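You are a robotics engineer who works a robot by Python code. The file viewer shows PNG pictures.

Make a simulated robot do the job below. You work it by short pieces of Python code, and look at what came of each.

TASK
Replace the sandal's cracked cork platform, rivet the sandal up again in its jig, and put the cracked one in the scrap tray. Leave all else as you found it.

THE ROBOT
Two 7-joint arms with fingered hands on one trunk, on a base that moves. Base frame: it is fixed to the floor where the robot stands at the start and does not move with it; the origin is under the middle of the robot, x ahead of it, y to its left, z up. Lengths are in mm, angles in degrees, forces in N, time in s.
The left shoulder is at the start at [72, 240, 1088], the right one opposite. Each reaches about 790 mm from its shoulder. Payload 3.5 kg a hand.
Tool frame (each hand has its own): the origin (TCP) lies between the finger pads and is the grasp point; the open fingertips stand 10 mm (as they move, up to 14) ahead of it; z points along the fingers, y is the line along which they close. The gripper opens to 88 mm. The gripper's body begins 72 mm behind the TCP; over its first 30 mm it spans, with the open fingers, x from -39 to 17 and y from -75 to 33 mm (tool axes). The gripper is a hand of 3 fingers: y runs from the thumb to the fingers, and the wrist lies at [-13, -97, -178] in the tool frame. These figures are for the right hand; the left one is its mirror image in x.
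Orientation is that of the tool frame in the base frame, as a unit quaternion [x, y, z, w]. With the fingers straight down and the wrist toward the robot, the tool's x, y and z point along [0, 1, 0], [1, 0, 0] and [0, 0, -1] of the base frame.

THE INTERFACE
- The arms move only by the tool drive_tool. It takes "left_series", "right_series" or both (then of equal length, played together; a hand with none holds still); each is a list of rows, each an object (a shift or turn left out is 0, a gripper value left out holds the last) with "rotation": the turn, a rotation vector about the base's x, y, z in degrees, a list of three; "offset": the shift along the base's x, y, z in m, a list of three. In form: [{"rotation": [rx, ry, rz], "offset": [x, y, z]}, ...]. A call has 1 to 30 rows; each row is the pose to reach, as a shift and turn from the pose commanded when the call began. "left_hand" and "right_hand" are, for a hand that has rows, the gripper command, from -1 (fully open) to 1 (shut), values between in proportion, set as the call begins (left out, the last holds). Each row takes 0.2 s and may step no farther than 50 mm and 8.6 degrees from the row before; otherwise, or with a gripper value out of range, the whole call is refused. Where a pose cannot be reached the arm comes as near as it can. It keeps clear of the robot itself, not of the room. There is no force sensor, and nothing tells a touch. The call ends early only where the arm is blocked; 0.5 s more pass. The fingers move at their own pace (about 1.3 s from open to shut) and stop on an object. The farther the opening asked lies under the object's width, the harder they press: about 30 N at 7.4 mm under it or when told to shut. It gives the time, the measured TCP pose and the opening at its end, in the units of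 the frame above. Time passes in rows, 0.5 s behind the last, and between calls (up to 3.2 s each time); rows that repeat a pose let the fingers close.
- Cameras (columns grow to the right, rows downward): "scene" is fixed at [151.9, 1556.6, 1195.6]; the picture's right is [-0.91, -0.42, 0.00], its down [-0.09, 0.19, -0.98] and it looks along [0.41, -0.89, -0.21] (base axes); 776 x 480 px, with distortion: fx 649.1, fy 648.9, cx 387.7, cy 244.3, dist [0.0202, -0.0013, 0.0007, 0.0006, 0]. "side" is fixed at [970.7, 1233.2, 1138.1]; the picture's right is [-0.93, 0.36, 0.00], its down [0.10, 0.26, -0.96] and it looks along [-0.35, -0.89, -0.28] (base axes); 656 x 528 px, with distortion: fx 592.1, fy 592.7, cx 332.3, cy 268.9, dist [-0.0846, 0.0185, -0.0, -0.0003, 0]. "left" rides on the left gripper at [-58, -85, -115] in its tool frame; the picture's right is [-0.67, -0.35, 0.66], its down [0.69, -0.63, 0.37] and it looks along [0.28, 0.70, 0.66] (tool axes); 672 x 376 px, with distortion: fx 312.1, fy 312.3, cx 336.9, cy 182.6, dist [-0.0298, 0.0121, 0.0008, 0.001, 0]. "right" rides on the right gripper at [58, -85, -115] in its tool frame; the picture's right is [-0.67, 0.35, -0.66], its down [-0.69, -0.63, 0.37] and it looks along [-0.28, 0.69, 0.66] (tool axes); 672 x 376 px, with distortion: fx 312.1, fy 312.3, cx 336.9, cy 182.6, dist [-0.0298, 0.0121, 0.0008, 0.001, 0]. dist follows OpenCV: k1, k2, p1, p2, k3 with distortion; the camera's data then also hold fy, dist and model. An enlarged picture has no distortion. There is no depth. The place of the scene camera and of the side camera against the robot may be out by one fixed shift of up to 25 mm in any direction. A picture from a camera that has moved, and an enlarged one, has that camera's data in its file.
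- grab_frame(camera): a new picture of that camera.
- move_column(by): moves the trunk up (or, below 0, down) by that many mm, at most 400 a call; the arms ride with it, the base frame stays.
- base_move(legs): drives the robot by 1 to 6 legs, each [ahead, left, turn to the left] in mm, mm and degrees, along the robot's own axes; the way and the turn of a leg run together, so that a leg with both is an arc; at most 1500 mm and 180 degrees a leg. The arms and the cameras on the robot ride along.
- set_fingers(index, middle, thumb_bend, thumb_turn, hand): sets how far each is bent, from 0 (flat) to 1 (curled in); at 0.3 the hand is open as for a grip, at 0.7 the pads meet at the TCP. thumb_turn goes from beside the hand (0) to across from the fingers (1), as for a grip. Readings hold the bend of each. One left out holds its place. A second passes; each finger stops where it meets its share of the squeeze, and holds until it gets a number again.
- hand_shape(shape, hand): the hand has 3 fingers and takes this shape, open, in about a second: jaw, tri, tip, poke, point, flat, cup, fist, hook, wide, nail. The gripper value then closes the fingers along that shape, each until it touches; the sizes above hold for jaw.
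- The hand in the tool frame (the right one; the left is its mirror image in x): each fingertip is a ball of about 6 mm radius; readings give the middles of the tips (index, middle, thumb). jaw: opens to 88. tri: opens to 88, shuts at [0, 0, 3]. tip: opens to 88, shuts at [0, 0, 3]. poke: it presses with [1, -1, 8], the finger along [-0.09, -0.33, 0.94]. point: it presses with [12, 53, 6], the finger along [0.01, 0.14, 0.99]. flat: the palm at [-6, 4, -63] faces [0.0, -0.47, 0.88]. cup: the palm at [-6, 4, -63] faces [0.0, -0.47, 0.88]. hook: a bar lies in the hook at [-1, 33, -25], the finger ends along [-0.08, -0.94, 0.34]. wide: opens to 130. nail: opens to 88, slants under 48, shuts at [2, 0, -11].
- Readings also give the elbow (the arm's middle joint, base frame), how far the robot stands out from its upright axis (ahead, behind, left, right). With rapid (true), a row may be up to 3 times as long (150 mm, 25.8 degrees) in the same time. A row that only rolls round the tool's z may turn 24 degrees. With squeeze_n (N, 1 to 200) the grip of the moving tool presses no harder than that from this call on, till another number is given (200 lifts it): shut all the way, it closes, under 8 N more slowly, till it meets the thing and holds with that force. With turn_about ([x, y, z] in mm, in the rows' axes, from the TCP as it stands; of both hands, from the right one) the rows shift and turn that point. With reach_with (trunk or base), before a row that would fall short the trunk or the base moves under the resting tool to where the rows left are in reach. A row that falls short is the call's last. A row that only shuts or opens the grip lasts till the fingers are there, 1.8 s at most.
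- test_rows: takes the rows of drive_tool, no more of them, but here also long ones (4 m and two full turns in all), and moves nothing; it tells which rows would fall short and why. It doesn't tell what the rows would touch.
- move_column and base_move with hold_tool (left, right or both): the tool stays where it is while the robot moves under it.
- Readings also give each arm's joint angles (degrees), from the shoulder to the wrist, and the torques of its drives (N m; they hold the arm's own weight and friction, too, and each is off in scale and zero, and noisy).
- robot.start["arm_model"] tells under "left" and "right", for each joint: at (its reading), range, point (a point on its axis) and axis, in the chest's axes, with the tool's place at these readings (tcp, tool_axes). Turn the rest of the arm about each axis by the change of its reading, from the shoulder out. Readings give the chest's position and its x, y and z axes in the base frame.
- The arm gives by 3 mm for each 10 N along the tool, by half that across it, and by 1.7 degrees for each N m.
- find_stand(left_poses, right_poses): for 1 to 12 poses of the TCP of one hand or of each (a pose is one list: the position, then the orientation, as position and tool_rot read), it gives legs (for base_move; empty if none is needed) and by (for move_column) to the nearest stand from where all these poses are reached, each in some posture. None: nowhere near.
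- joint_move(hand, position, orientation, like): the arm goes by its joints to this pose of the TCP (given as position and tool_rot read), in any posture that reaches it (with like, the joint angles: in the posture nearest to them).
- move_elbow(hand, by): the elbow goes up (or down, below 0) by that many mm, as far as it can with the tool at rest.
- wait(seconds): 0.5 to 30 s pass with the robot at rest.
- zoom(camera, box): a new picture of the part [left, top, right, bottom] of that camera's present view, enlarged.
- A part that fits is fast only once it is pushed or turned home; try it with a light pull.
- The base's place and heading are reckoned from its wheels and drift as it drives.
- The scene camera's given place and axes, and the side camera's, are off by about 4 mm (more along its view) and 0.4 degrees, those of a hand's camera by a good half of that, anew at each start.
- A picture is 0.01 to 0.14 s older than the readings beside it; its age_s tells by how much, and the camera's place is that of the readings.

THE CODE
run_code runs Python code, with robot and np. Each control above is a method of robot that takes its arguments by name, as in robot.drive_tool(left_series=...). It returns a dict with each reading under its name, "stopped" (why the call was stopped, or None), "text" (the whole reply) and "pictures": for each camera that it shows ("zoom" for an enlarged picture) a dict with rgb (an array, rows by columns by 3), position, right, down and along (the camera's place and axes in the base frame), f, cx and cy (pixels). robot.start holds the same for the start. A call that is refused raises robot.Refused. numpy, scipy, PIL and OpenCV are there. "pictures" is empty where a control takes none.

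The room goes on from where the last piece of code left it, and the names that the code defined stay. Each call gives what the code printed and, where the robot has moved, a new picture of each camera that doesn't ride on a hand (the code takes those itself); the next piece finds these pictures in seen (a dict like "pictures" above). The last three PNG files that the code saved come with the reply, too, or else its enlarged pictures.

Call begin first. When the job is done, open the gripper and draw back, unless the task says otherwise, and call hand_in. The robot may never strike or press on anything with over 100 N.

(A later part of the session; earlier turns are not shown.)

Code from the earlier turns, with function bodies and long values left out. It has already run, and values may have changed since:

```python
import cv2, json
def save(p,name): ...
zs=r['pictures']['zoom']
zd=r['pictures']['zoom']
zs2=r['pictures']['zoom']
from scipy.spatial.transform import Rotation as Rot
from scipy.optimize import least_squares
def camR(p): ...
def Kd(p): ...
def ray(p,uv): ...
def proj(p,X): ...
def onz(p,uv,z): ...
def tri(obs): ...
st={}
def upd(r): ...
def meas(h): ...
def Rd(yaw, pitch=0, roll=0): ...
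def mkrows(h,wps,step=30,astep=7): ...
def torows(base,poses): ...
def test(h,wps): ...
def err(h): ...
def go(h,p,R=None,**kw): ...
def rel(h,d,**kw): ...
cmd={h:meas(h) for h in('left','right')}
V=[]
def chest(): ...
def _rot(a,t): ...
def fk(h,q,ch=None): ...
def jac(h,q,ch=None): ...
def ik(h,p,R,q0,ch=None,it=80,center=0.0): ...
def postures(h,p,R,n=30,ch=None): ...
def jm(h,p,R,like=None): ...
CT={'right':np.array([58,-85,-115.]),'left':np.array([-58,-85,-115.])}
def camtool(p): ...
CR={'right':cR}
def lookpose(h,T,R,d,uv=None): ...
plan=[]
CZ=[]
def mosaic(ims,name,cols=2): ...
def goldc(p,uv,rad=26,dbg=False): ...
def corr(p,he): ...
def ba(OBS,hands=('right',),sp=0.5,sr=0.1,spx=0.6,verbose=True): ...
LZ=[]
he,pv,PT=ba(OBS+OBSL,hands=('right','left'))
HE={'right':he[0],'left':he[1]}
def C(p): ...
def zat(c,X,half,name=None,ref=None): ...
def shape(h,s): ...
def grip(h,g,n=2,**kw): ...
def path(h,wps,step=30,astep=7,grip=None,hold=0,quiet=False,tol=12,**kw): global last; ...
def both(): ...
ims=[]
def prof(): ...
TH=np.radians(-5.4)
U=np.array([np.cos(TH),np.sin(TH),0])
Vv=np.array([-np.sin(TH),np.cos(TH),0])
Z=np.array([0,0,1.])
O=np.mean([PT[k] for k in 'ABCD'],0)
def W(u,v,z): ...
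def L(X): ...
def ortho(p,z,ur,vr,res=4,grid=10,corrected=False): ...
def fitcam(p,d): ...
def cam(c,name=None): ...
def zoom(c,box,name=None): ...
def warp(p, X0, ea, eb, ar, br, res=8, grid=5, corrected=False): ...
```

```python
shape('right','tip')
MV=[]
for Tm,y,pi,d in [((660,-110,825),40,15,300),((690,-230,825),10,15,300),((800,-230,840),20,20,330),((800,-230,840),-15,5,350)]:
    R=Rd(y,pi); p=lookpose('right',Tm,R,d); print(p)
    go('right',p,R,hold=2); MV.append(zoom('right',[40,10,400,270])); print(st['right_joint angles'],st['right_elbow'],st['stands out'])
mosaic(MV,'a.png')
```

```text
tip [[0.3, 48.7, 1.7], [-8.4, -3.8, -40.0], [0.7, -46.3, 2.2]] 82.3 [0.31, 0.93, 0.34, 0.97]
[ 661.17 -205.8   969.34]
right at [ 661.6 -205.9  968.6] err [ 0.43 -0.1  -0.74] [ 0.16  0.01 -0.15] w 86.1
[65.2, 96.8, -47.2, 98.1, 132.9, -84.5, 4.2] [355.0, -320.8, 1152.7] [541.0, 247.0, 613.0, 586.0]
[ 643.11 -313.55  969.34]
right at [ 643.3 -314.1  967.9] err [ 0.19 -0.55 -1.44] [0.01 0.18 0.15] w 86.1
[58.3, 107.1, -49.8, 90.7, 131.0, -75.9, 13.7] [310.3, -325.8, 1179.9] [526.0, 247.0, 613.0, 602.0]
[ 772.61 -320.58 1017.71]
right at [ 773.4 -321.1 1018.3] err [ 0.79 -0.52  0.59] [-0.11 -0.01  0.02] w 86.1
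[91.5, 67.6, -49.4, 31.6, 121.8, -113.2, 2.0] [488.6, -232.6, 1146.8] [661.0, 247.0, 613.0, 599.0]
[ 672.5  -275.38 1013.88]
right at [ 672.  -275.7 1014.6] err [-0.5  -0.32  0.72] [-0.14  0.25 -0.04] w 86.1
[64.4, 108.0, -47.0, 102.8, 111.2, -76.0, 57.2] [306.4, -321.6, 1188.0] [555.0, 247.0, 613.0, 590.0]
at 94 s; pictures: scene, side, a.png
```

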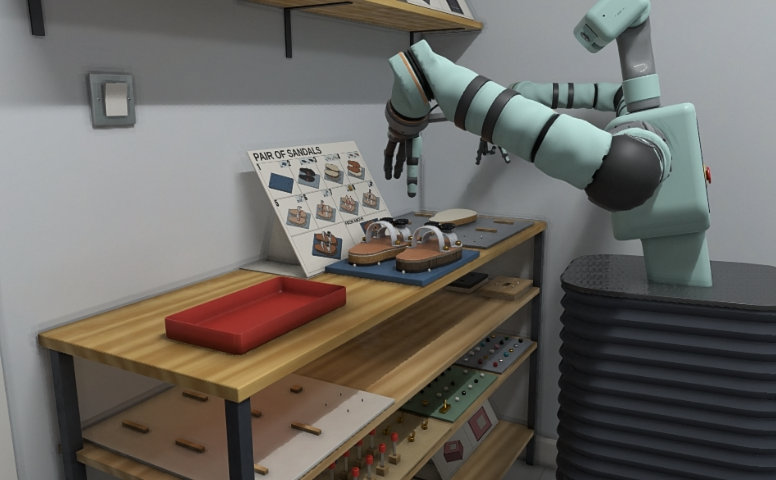

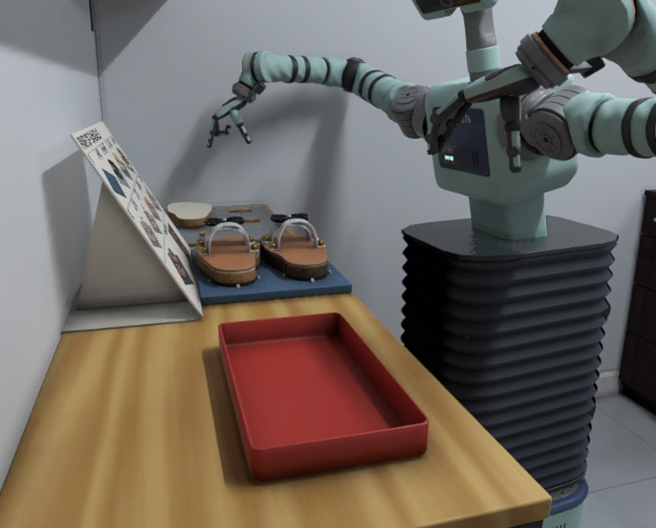

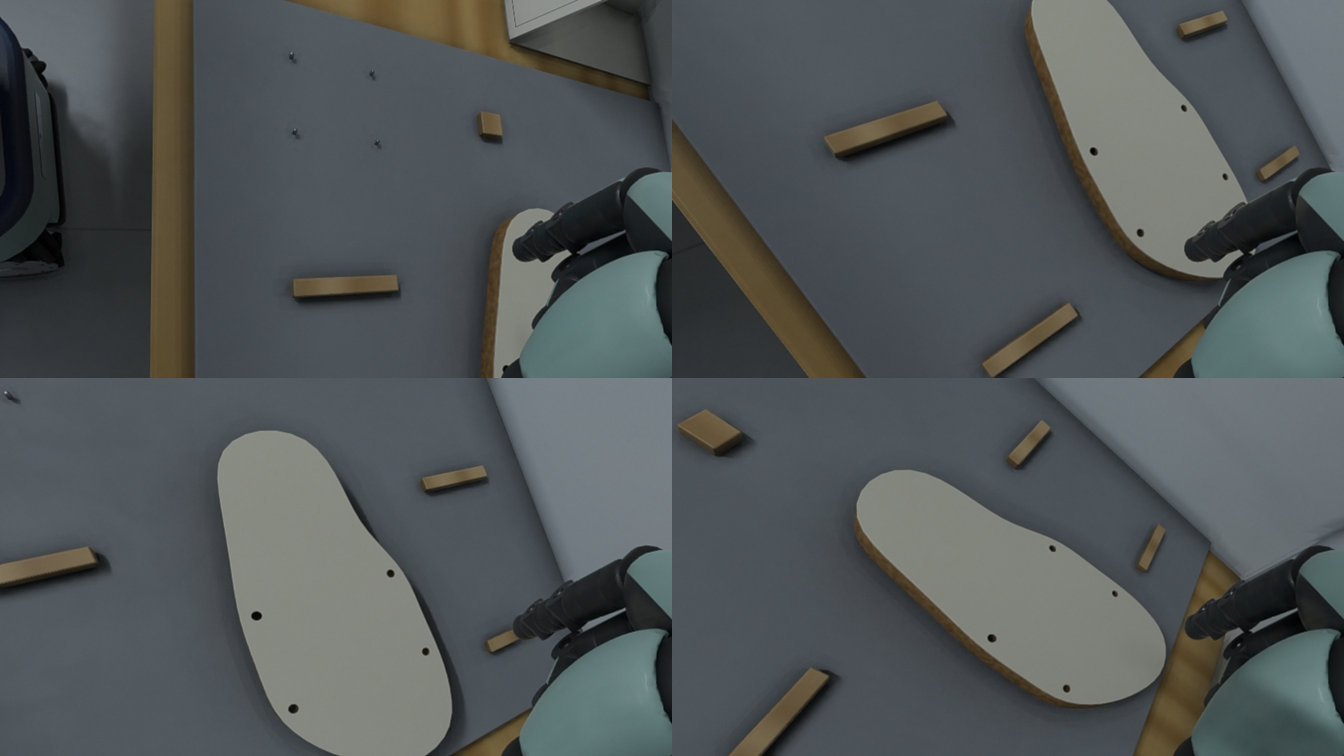

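```python
def T3(*obs):
    X,r=tri([(C(p),np.array(uv,float)-0.5) for p,uv in obs]); return L(X),r
m0,m1,m2,m3=MV
print('holeA',T3((m1,(422,151)),(m2,(256,237.5)),(m3,(320,260))))
print('holeB',T3((m1,(468,233)),(m2,(293,331)),(m3,(394,310.5))))
print('holeC',T3((m1,(512,108)),(m2,(390,195.5)),(m3,(380.5,170.5))))
print('holeD',T3((m1,(553,177)),(m2,(425,273.5)),(m3,(443,215.5))))
print('bar1 corner',T3((m0,(397,275)),(m1,(265,101)),(m2,(90,169)),(m3,(139,290))))
print('bar1 corner',T3((m0,(293,280)),(m1,(153,140))))
print('block',T3((m0,(490,123)),(m3,(37,49))))
for uv in [(292,56),(372,73),(295,132),(377,143)]: print('pin',L(onz(C(m0),uv,828)))
print('pin',T3((m0,(292,56)),(zs2,(385,312))),T3((m0,(295,132)),(zs2,(425,293))),T3((m0,(377,143)),(zs2,(330,284))))
a=ortho(m0,823,(-70,280),(-560,-230),res=3);b=ortho(m1,831,(-70,300),(-640,-330),res=3)
mosaic([a],'a.png',cols=1);mosaic([b],'b.png',cols=1)
mosaic([warp(zs2,W(-50,-285,0),-U,Z,(-100,50),(805,860),res=7)],'c.png',cols=1)
```

```text
holeA (array([ 122.02, -458.07,  853.54]), array([0.89, 0.63, 0.9 ]))
holeB (array([ 120.2 , -518.51,  852.02]), array([1.09, 1.03, 0.97]))
holeC (array([ 210.46, -458.  ,  852.84]), array([1.  , 0.73, 0.93]))
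holeD (array([ 212.68, -518.41,  852.47]), array([0.9 , 0.75, 0.74]))
bar1 corner (array([  60.58, -391.53,  834.73]), array([0.73, 0.88, 0.85, 1.29]))
bar1 corner (array([   1.23, -392.54,  835.16]), array([0., 0.]))
block (array([ 148.88, -272.2 ,  828.98]), array([0.38, 0.38]))
pin [   7.07 -250.46  828.  ]
pin [  57.32 -250.45  828.  ]
pin [   6.9  -301.21  828.  ]
pin [  57.2  -301.63  828.  ]
pin (array([   6.  , -253.11,  832.43]), array([0.1, 0.1])) (array([   5.98, -303.02,  832.54]), array([0.06, 0.06])) (array([  55.58, -303.18,  832.13]), array([0.1, 0.1]))
at 94 s; pictures: a.png, b.png, c.png
```

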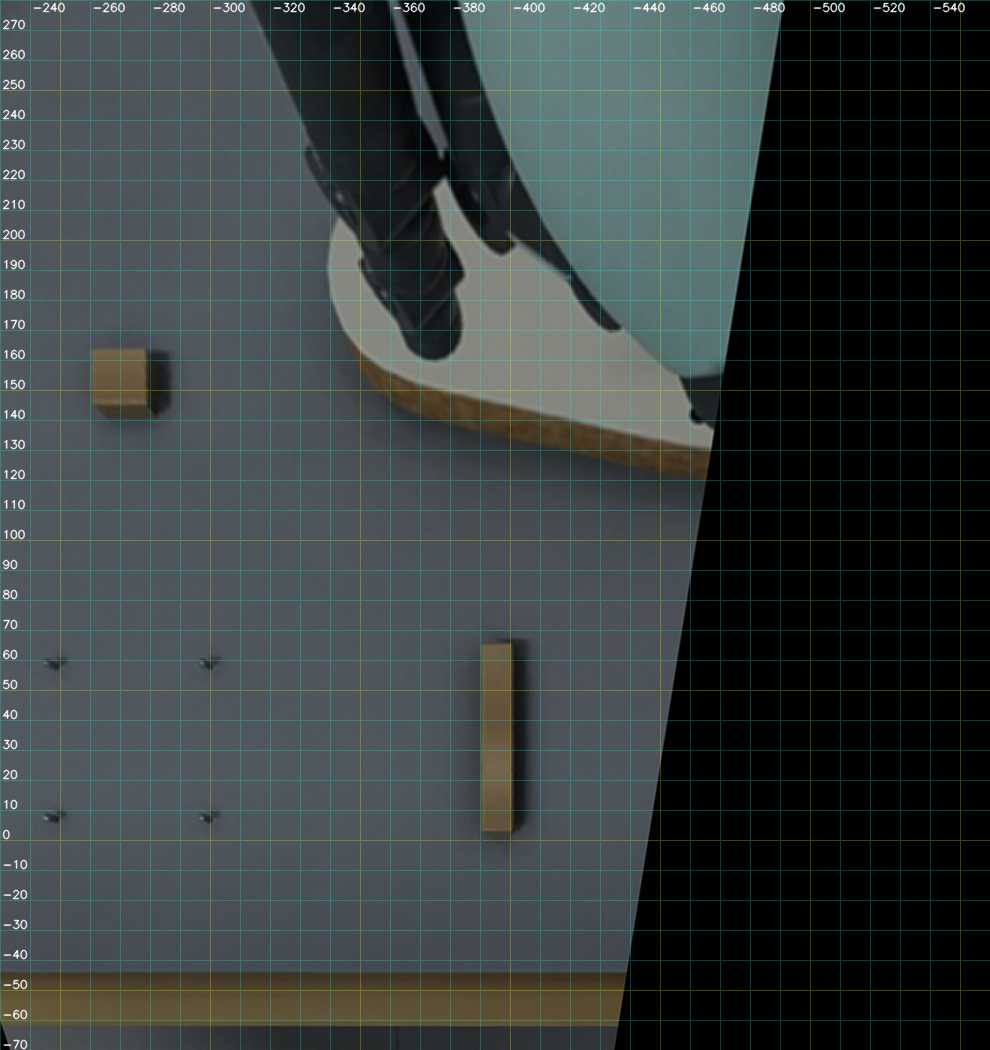

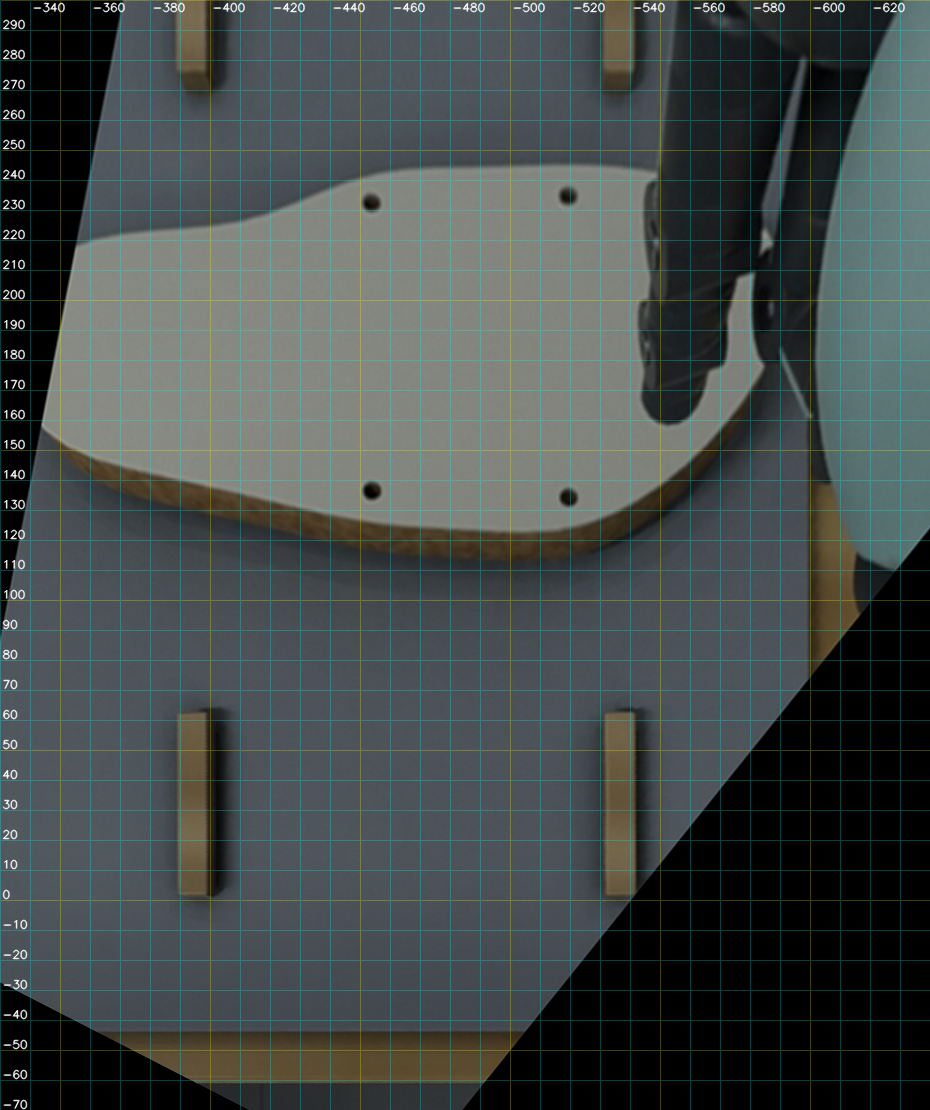

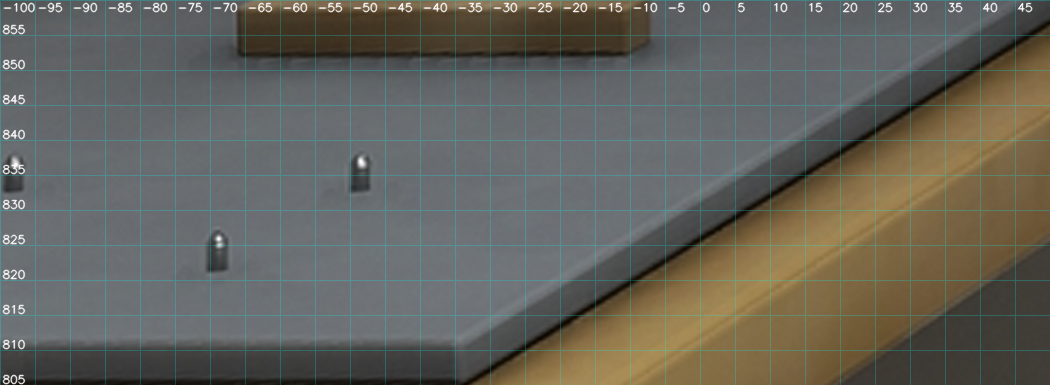

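```python
YAW=84.6
go('right',(660,-100,1000),Rd(30))
RA=Rd(YAW,0,-18)
go('right',W(-50,0,980),RA,grip=0.4)
shape('left','poke')
RLH=Rd(YAW-180,-20)
print(test('left',[(W(-15,200,980),RLH),(W(-15,95,900),RLH),(W(-15,95,865),RLH)]))
path('left',[(W(-15,230,1000),RLH),(W(-15,110,930),RLH)])
print(st['left_joint angles'],st['left_elbow'],st['left_fingertips'])
cam('left','a.png');cam('right','b.png')
```

```text
right at [660.9 -99.4 999. ] err [ 0.9  0.6 -1. ] [-0.26  0.02 -0.1 ] w 86.1
right at [612.4 233.7 979.7] err [ 1.25  0.26 -0.3 ] [-0.18  0.27  0.03] w 25.1
poke [[-2.1, 4.7, 3.8], [6.9, -3.0, -34.6], [-10.0, 2.4, -30.5]] 0.0 [0.68, 0.89, 1.0, 0.92]
every row is in reach
left fingertips at the last pose, as now bent (base frame): [[652.0, 319.0, 863.0], [663.0, 339.0, 897.0], [646.0, 334.0, 895.0]]
left at [656.2 339.5 930.3] err [-0.14 -0.15  0.3 ] [0.06 0.1  0.03] w 0.0
[52.6, 54.6, -24.4, 99.9, 140.1, -89.8, -26.7] [452.5, 638.9, 974.6] [[-2.6, 0.1, 2.6], [7.2, -2.4, -38.7], [-5.1, -2.5, -34.4]]
at 103 s; pictures: scene, side, a.png, b.png
```

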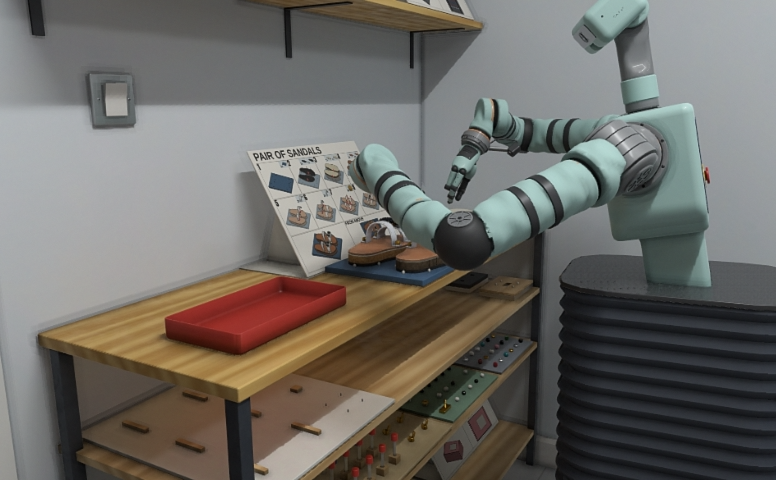

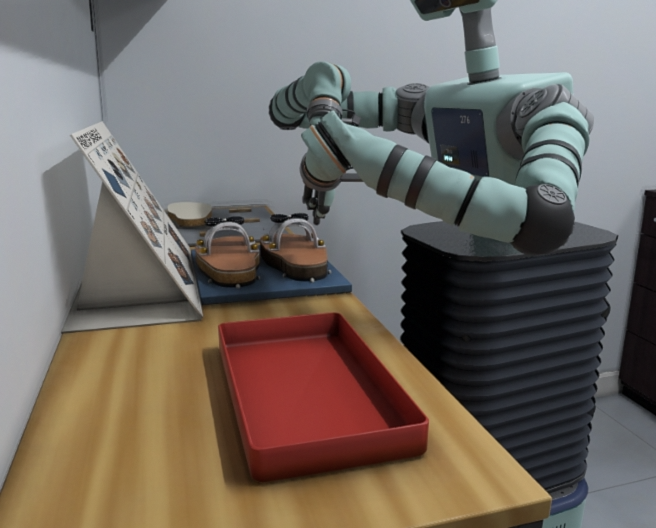

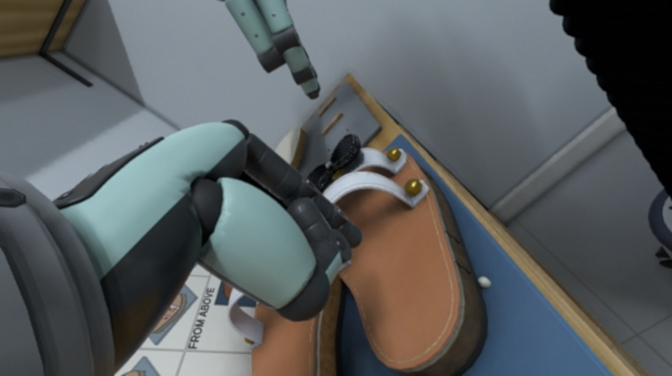

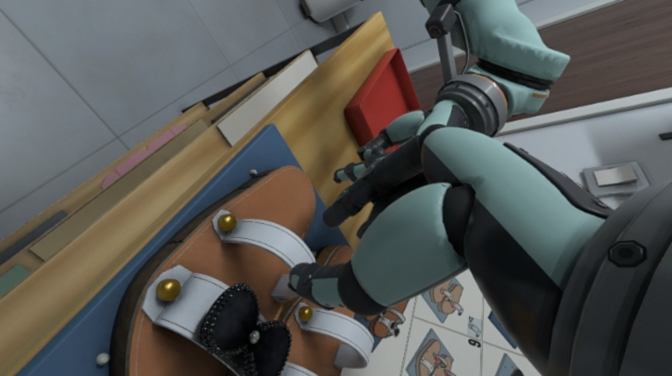

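```python
def tips(h):
    p,R=meas(h); return p+np.array(st[h+'_fingertips'])@R.T
def ctips(h):
    p,R=cmd[h]; return p+np.array(st[h+'_fingertips'])@R.T
def mark(p,pts,rad=None,col=(255,0,255),im=None):
    im=p['rgb'].copy() if im is None else im; q=C(p)
    for X in np.atleast_2d(pts):
        uv=proj(q,X)[0]
        if not np.all(np.abs(uv)<5000): continue
        cv2.drawMarker(im,(int(round(uv[0])),int(round(uv[1]))),col,cv2.MARKER_CROSS,7,1)
        if rad:
            d=np.array(X)-q['position']; n=np.linalg.norm(d); d/=n
            a=np.cross(d,[0.3,0.1,1]);a/=np.linalg.norm(a);b=np.cross(d,a);t=np.linspace(0,2*np.pi,40)[:,None]
            c=proj(q,X+rad*(np.cos(t)*a+np.sin(t)*b)); cv2.polylines(im,[np.round(c*8).astype(np.int32)],True,col,1,cv2.LINE_AA,3)
    return im
CAP={'A':(-44,30),'B':(-46,-30),'C':(44,30),'D':(46,-30)}
def tcp_for(X,R,off=(0.3,0,3)): return np.array(X,float)-R@np.array(off)
go('right',tcp_for(W(-44,30,890),RA),RA,hold=2,step=20)
print(L(tips('right')))
def views(X,half=56,name='a.png',extra=None):
    a=zat('right',X,half); b=zat('left',X,half); out=[]
    for p in (a,b):
        im=mark(p,tips('right')[[0,2]],6)
        if extra is not None: im=mark(p,extra,None,(0,255,0),im)
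        out.append(im)
    mosaic(out,name); return a,b
a,b=views(W(-44,30,882),extra=[W(-44,30,872.3)])
```

```text
right at [620.1 262.8 891.9] err [ 0.79  0.   -1.05] [-0.06  0.04 -0.06] w 25.1
[[-42.95  48.37 887.86]
 [-48.44  26.52 930.68]
 [-42.97   9.87 890.11]]
at 106 s; pictures: scene, side, a.png
```

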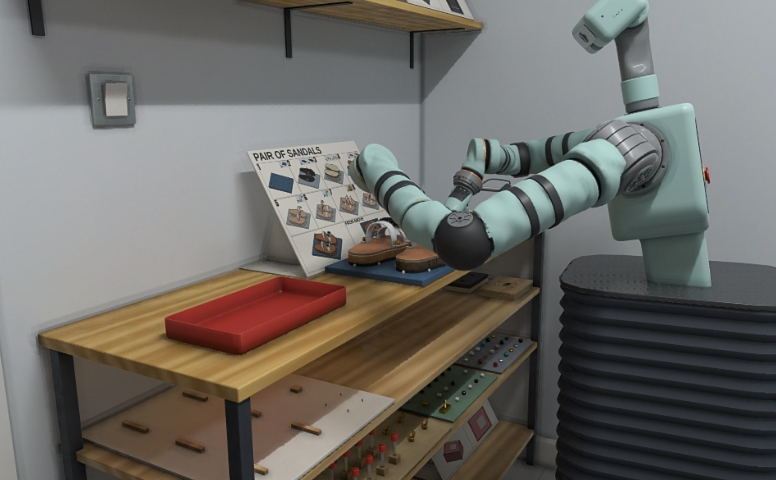

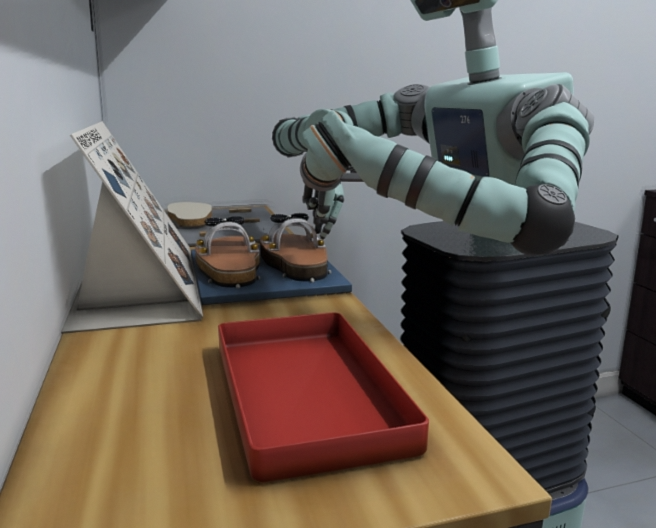

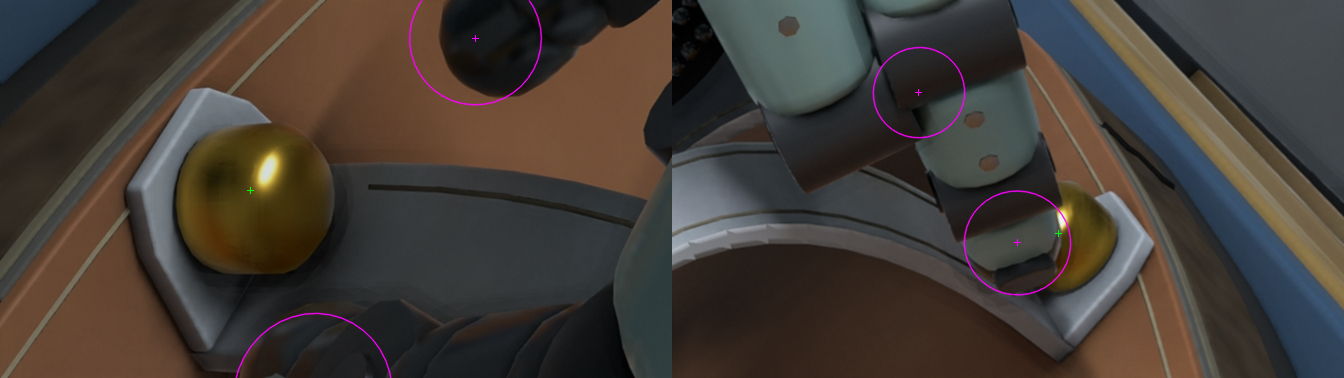

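```python
for h,vs in(('right',CZ+MV+V),('left',LZ)):
    cts=np.array([camtool(p)[0] for p in vs]); CT[h]=cts.mean(0); CR[h]=Rot.from_matrix([camtool(p)[1] for p in vs]).mean().as_matrix()
    print(h,CT[h],cts.std(0),CR[h])
def toolfromcam(p,x=None):
    # true tool pose, from a picture (x: extra per-view correction)
    h=p['hand']; q=p if x is None else corr(p,x)
    R=camR(q).T@CR[h]; return np.array(q['position'])-R@CT[h],R
order=[5,2,3,4,1,6,0]
for i,p in enumerate(CZ):
    tp,tR=toolfromcam(p,pv[i]); tp0,_=toolfromcam(p)
    print('BA-cmd',tp-plan[order[i]][0],np.degrees(Rot.from_matrix(tR@plan[order[i]][1].T).as_rotvec()),'BA-read',tp-p['tool'][0],'BA-camread',tp-tp0)
```

```text
right [  57.51  -85.69 -115.64] [0.64 0.67 0.85] [[-0.67  0.35 -0.66]
 [-0.69 -0.63  0.37]
 [-0.28  0.69  0.66]]
left [ -58.88  -85.34 -114.56] [0.9  1.11 0.72] [[-0.67 -0.35  0.66]
 [ 0.69 -0.63  0.37]
 [ 0.29  0.69  0.66]]
BA-cmd [-0.86 -0.29  0.08] [-0.24  0.14 -0.05] BA-read [-0.29 -0.39  0.64] BA-camread [ 0.12 -0.05  0.11]
BA-cmd [-1.12  0.02 -0.4 ] [-0.23  0.05 -0.19] BA-read [ 0.23 -0.58  0.91] BA-camread [-0.43 -1.44 -0.37]
BA-cmd [ 0.27 -0.65 -0.07] [0.03 0.32 0.09] BA-read [ 0.14 -0.76 -0.03] BA-camread [-0.31  0.63 -0.38]
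BA-cmd [ 0.13 -0.53  0.27] [ 0.06 -0.02 -0.  ] BA-read [ 0.33 -0.74  0.02] BA-camread [-0.18 -0.18  0.79]
BA-cmd [-0.52 -0.46  0.02] [-0.11  0.05 -0.16] BA-read [ 0.21 -0.39  0.61] BA-camread [0.33 0.7  0.01]
BA-cmd [-0.2   0.24 -1.05] [ 0.18 -0.13 -0.01] BA-read [-0.55 -0.23 -0.94] BA-camread [-0.03  0.38 -0.08]
BA-cmd [ 0.21 -0.07 -1.08] [-0.03  0.17  0.08] BA-read [-1.07  0.19  1.21] BA-camread [-0.48  0.28 -0.18]
at 106 s; pictures: none, as the robot has not moved
```

```python
CT['right']=np.array([57.8,-85.4,-115.3]); CT['left']=np.array([-58.1,-85.4,-115.0])
def own(p,pts):
    tp,tR=toolfromcam(p); return tp+np.atleast_2d(pts)@tR.T
a=zoom('right',[270,185,390,310])
im=mark(a,own(a,[[0.3,18.8,3],[0.3,-18.8,3]]),6); im=mark(a,[W(-44,30,872.3)],6.25,(0,255,0),im)
s=zat('side',W(-44,30,885),55)
im2=mark(s,tips('right')[[0,2]],6)
mosaic([im,im2],'a.png'); print(st['right_fingertips'])
```

```text
[[0.4, 18.3, 4.1], [-7.6, -3.6, -38.3], [-0.3, -20.2, 2.0]]
at 106 s; pictures: a.png
```

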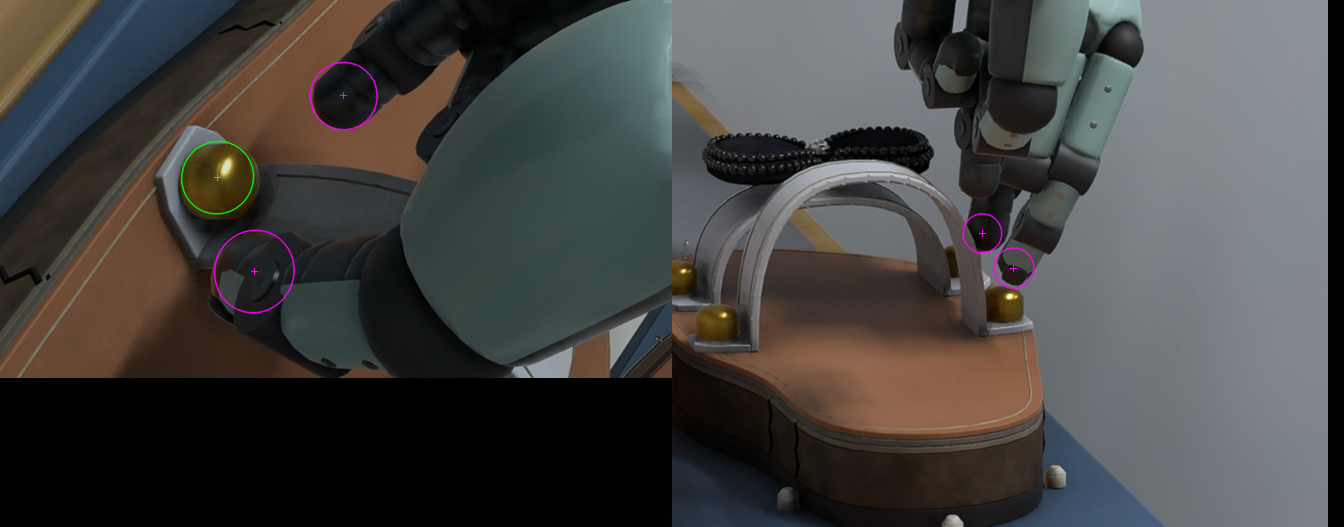

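```python
def tq(h): return np.array(st[h+'_joint torques'])
def force(h,t0):
    p,R,pts,axs=fk(h,st[h+'_joint angles']); J=np.cross(axs,(p-pts)/1000)
    return -np.linalg.lstsq(J,tq(h)-t0,rcond=None)[0]
for z in (885,876,873,871,869,867,865):
    go('left',tcp_for(W(-15,90,z),RLH,(-2,0,3)),RLH,step=12,quiet=True)
    if z==876: t0=tq('left')
    print(z,err('left')[0],st['left_fingertips'][0],L(tips('left')[0]),tq('left'),force('left',t0) if z<876 else '')
zat('side',W(-20,80,875),55,'a.png')
```

```text
885 [-0.35 -0.08  0.28] [-2.6, 0.1, 2.6] [-15.94  89.93 885.7 ] [12.12  7.27  5.02  1.68  0.44  0.15  0.17] 
876 [-0.25 -0.48 -0.02] [-2.6, 0.1, 2.6] [-15.8   89.55 876.39] [11.22  7.47  5.18  2.2   0.36  0.29  0.23] 
873 [-0.65  0.32 -0.02] [-2.6, 0.1, 2.6] [-16.28  90.3  873.39] [11.47  6.66  5.07  2.04  0.4   0.25  0.21] [-1.41  2.2   0.85]
871 [-1.55 -0.28 -0.12] [-2.6, 0.1, 2.6] [-17.11  89.62 871.29] [11.18  6.42  5.11  2.17  0.32  0.29  0.22] [-1.2   2.55  1.15]
869 [-0.45 -1.28  0.78] [-1.3, 1.0, 3.3] [-14.62  87.64 869.84] [10.57  7.23  4.79  1.69  0.21 -0.03  0.11] [-0.81  0.53  2.03]
867 [-0.35 -1.48  2.38] [-2.0, -0.2, 3.1] [-15.21  88.65 869.22] [10.18  6.31  3.28  1.18 -0.38 -0.37  0.1 ] [-3.04  3.78  6.2 ]
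865 [-0.25  0.02  4.18] [-2.0, -0.2, 3.1] [-15.25  90.16 869.02] [ 7.66  6.26  2.34  0.54 -0.85 -0.74  0.05] [-2.35  3.16 10.57]
at 110 s; pictures: scene, side, a.png
```

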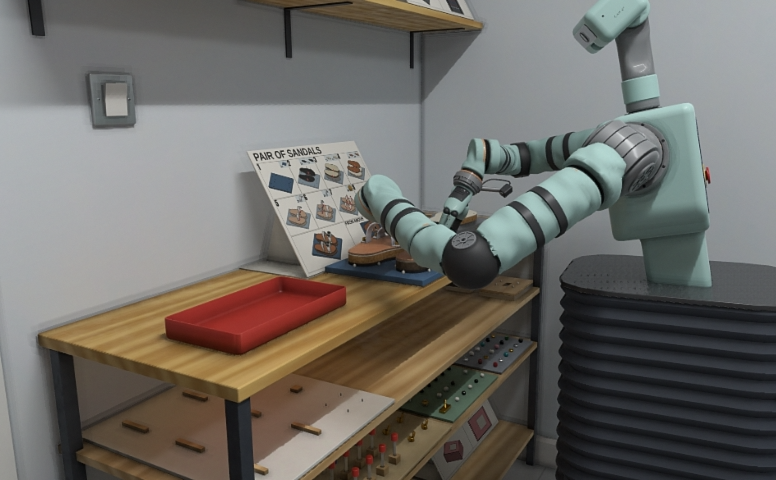

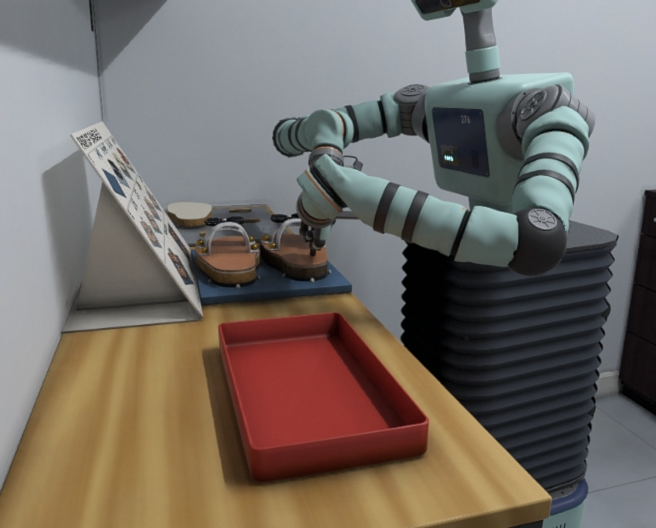

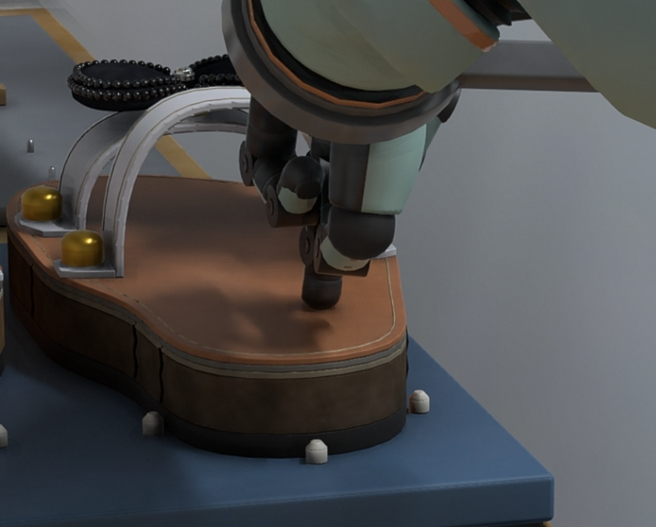

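```python
go('left',tcp_for(W(-15,90,863),RLH,(-2,0,3)),RLH); print(force('left',t0))
for z in (880,876,874,873,872):
    go('right',tcp_for(W(-44.3,30,z),RA),RA,step=8,quiet=True)
    if z==880: tr0=tq('right')
    print(z,err('right')[0],st['right_fingertips'],force('right',tr0))
def ownview(name=None,pts=None,box=[270,185,390,310]):
    a=zoom('right',box); w=st['right_gripper_width']/2+6.2
    im=mark(a,own(a,[[0.3,w,3],[0.3,-w,3]]),6)
    if pts is not None: im=mark(a,pts,6.25,(0,255,0),im)
    if name: save(im,name)
    return im
mosaic([ownview(None,[W(-44,30,872)]),zat('left',W(-44,30,875),70)],'a.png')
```

```text
left at [656.1 320.4 870.9] err [-0.45 -0.18  5.08] [-0.31 -0.11  0.07] w 0.0
[-2.46  3.88 13.98]
880 [-1.41  0.17 -0.75] [[0.4, 18.3, 4.1], [-7.6, -3.6, -38.3], [-0.3, -20.2, 2.0]] [-0. -0. -0.]
876 [-0.71 -0.63  0.85] [[0.4, 18.3, 4.1], [-7.6, -3.6, -38.3], [-0.3, -20.2, 2.0]] [ 0.05 -2.24  1.01]
874 [ 1.39 -1.43 -0.55] [[0.4, 18.3, 4.1], [-7.6, -3.6, -38.3], [-0.3, -20.2, 2.0]] [ 0.29 -2.25  1.11]
873 [-0.91 -1.83  1.05] [[0.4, 18.3, 4.1], [-7.6, -3.6, -38.3], [-0.3, -20.2, 2.0]] [ 0.45 -1.91  0.99]
872 [-0.51  0.07  0.35] [[0.4, 18.3, 4.1], [-7.6, -3.6, -38.3], [-0.3, -20.2, 2.0]] [ 0.13 -1.71  2.35]
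at 114 s; pictures: scene, side, a.png
```

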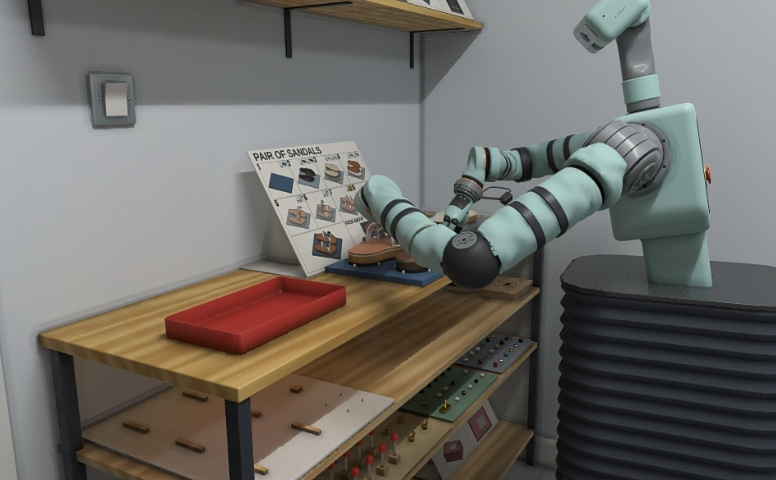

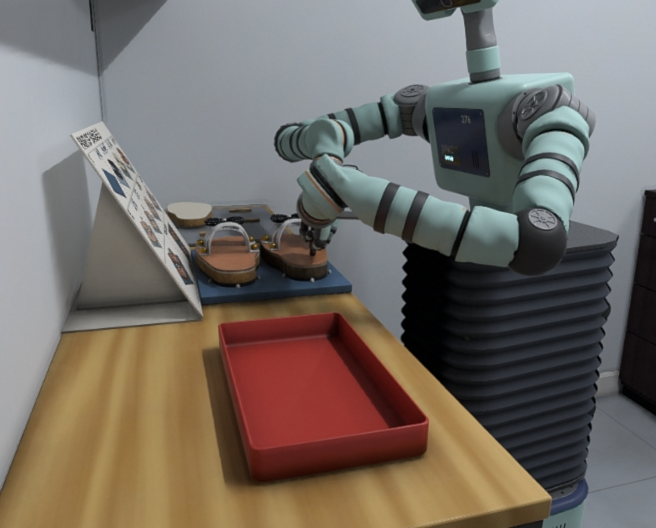

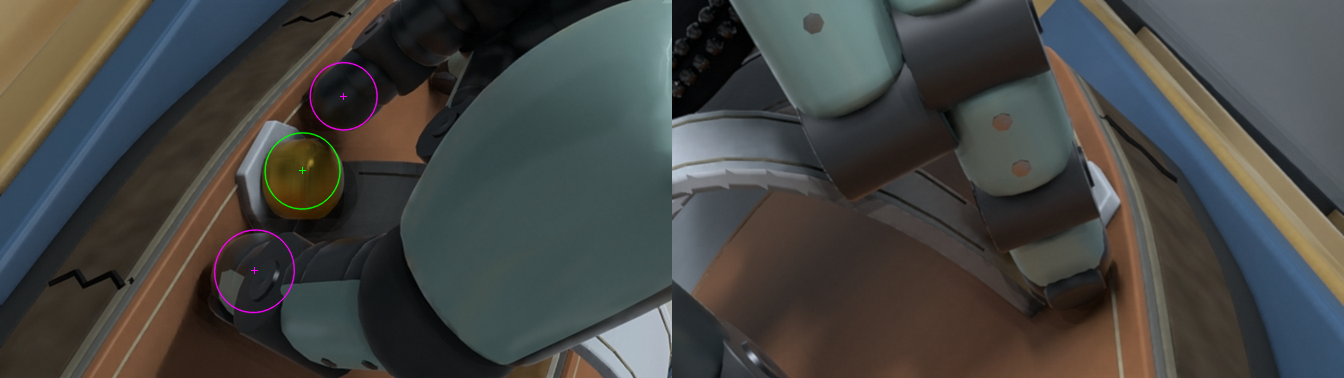

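```python
grip('right',1,n=5,squeeze_n=15); print(err('right'),force('right',tr0))
mosaic([ownview(None,[W(-44,30,872)]),zat('left',W(-44,30,875),70)],'a.png')
```

```text
right grip 1 w 6.2 [[1.2, 8.1, 4.4], [-6.8, -3.0, -43.9], [0.9, -10.6, 1.6]] [0.67, 0.97, 0.65, 1.0]
(array([-0.81,  2.07,  1.25]), array([ 0.27, -0.09, -0.01])) [-0.78  2.23  2.09]
at 115 s; pictures: scene, side, a.png
```

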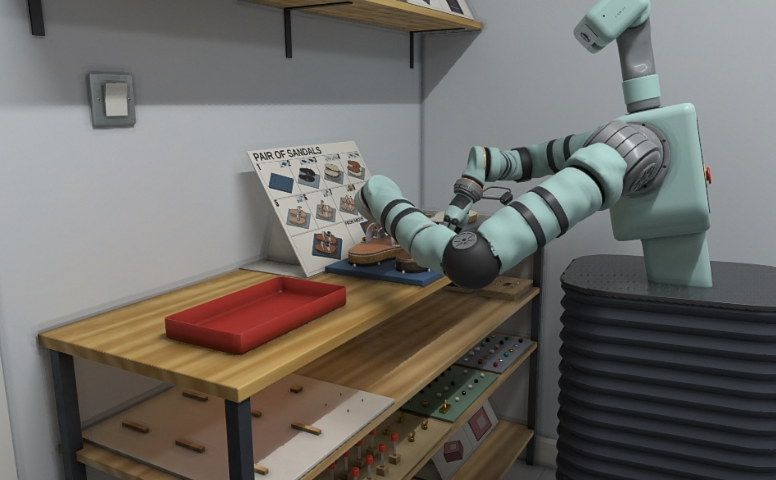

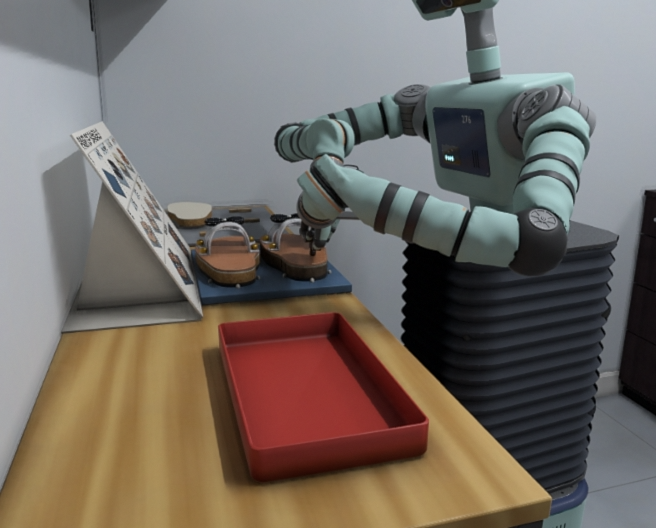

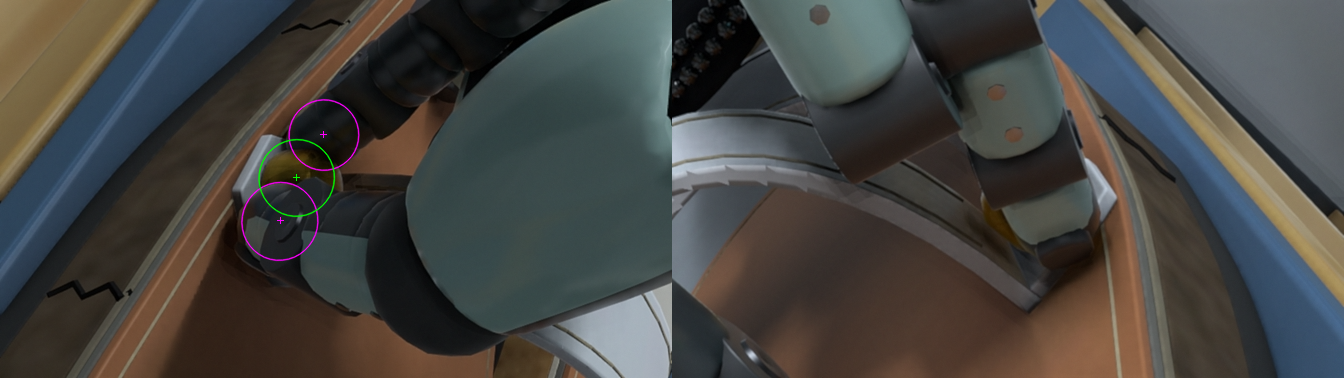

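```python
a=zoom('right',[270,215,382,278]); b=zat('left',W(-44,35,872),56)
def bright(p,g=0.6):
    im=p['rgb'] if isinstance(p,dict) else p
    return (255*(im/255.)**g).astype(np.uint8)
mosaic([cv2.resize(bright(a),None,fx=1.6,fy=1.6,interpolation=cv2.INTER_CUBIC),cv2.resize(bright(b),None,fx=1.6,fy=1.6,interpolation=cv2.INTER_CUBIC)],'a.png',cols=1)
r=upd(robot.wait(seconds=0.5)); print(st['right_gripper_width'],st['right_fingertips'])
```

```text
6.1 [[1.2, 8.1, 4.4], [-7.1, -3.0, -48.2], [0.9, -10.6, 1.6]]
at 116 s; pictures: scene, side, a.png
```

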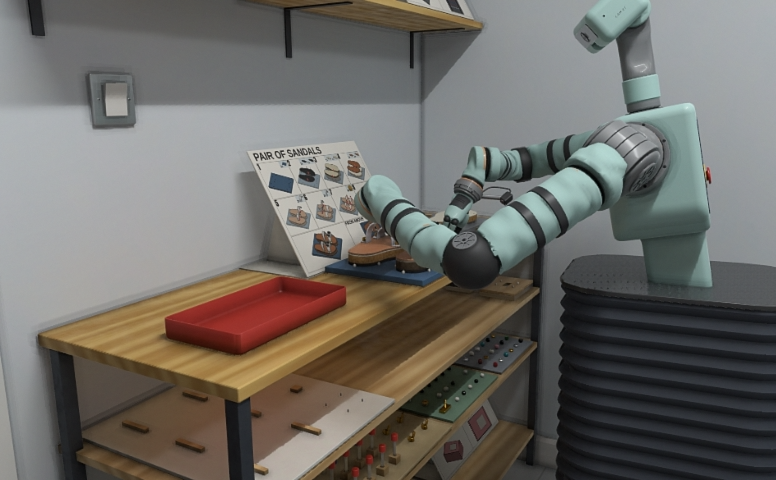

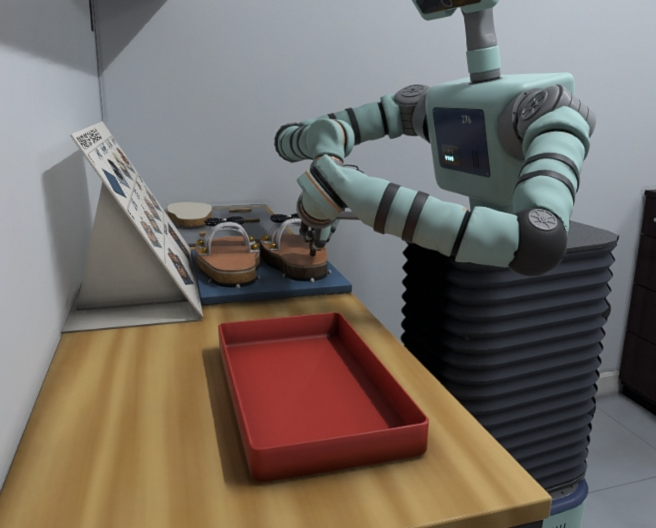

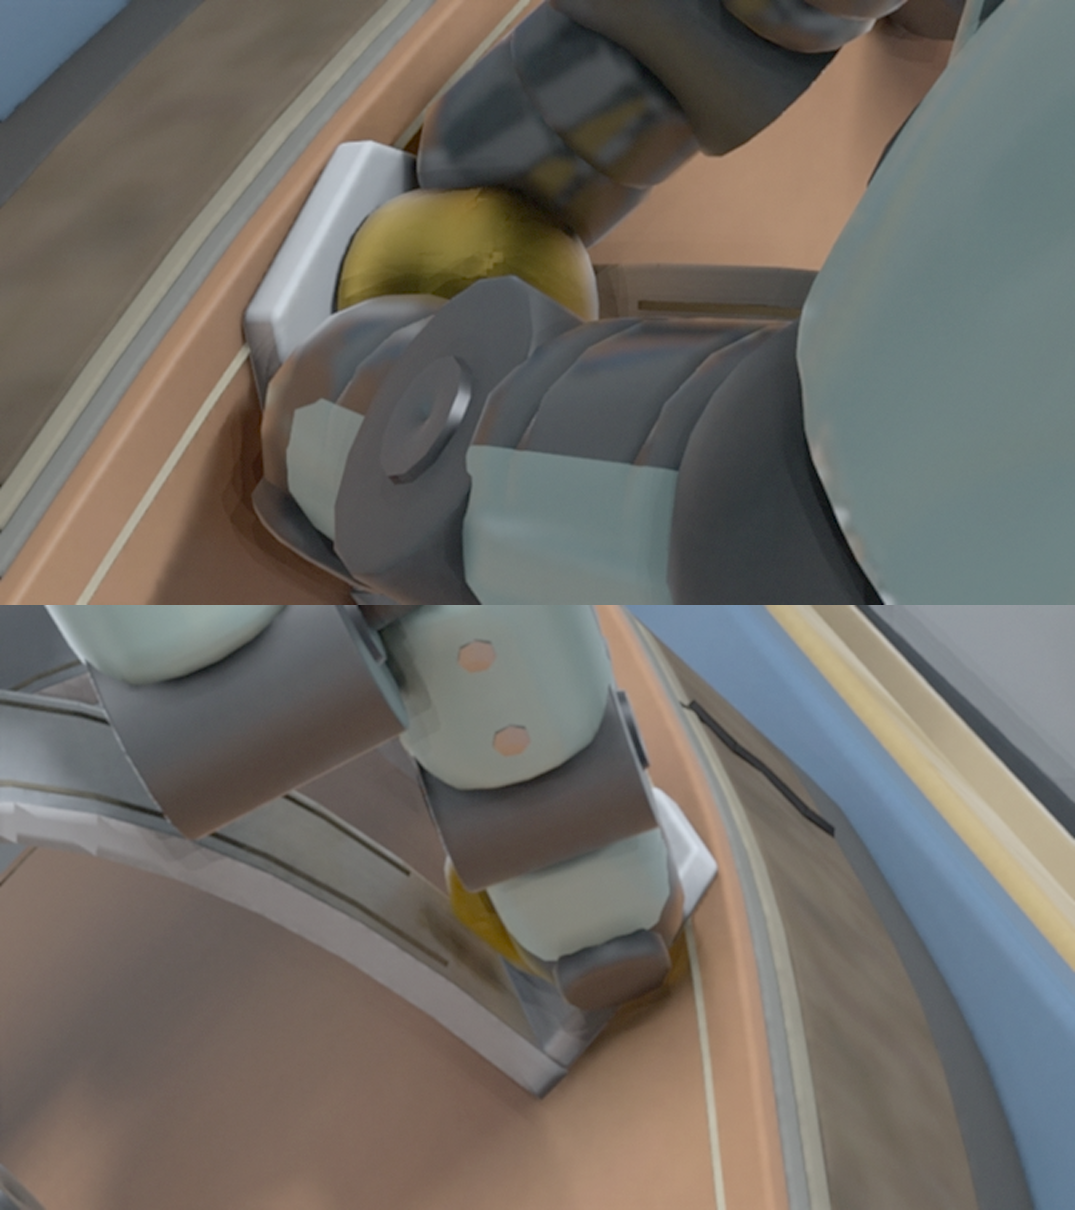

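```python
for dz in (1.5,1.5,1.5,1.5,2,2):
    rel('right',(0,0,dz),quiet=True)
    print(cmd['right'][0][2].round(1),err('right')[0],st['right_gripper_width'],st['right_fingertips'][0],st['right_fingertips'][2],force('right',tr0),force('left',t0))
mosaic([zoom('right',[260,200,392,290]),zat('left',W(-44,30,875),70)],'a.png')
```

```text
876.4 [-1.11  1.57  0.15] 5.9 [1.2, 8.1, 4.4] [0.2, -10.0, 1.7] [-0.32  4.64 -1.26] [-1.05 -0.08 12.07]
877.9 [-1.21  2.27 -0.95] 5.8 [1.3, 9.5, 3.6] [1.3, -10.3, 2.5] [-1.29  4.61 -3.13] [-0.92  0.51 12.3 ]
879.4 [-1.11 -0.03  5.05] 5.8 [0.9, 3.5, 3.4] [0.5, -4.6, -0.4] [-1.23  2.92  6.43] [-0.85  1.67 12.02]
880.9 [-1.11 -0.23  3.35] 7.5 [1.0, 5.0, 1.4] [0.6, -5.8, 0.1] [-0.47  2.79  5.13] [-0.67  2.54 13.17]
882.9 [-0.61  0.47  0.95] 7.4 [0.5, 5.4, 2.5] [0.6, -5.8, 0.1] [0.64 3.21 0.93] [-1.5   2.5  14.14]
884.9 [0.19 0.37 0.85] 7.5 [1.0, 4.1, 2.5] [-0.4, -6.9, -0.2] [0.69 1.96 0.3 ] [-1.74  2.34 13.11]
at 120 s; pictures: scene, side, a.png
```

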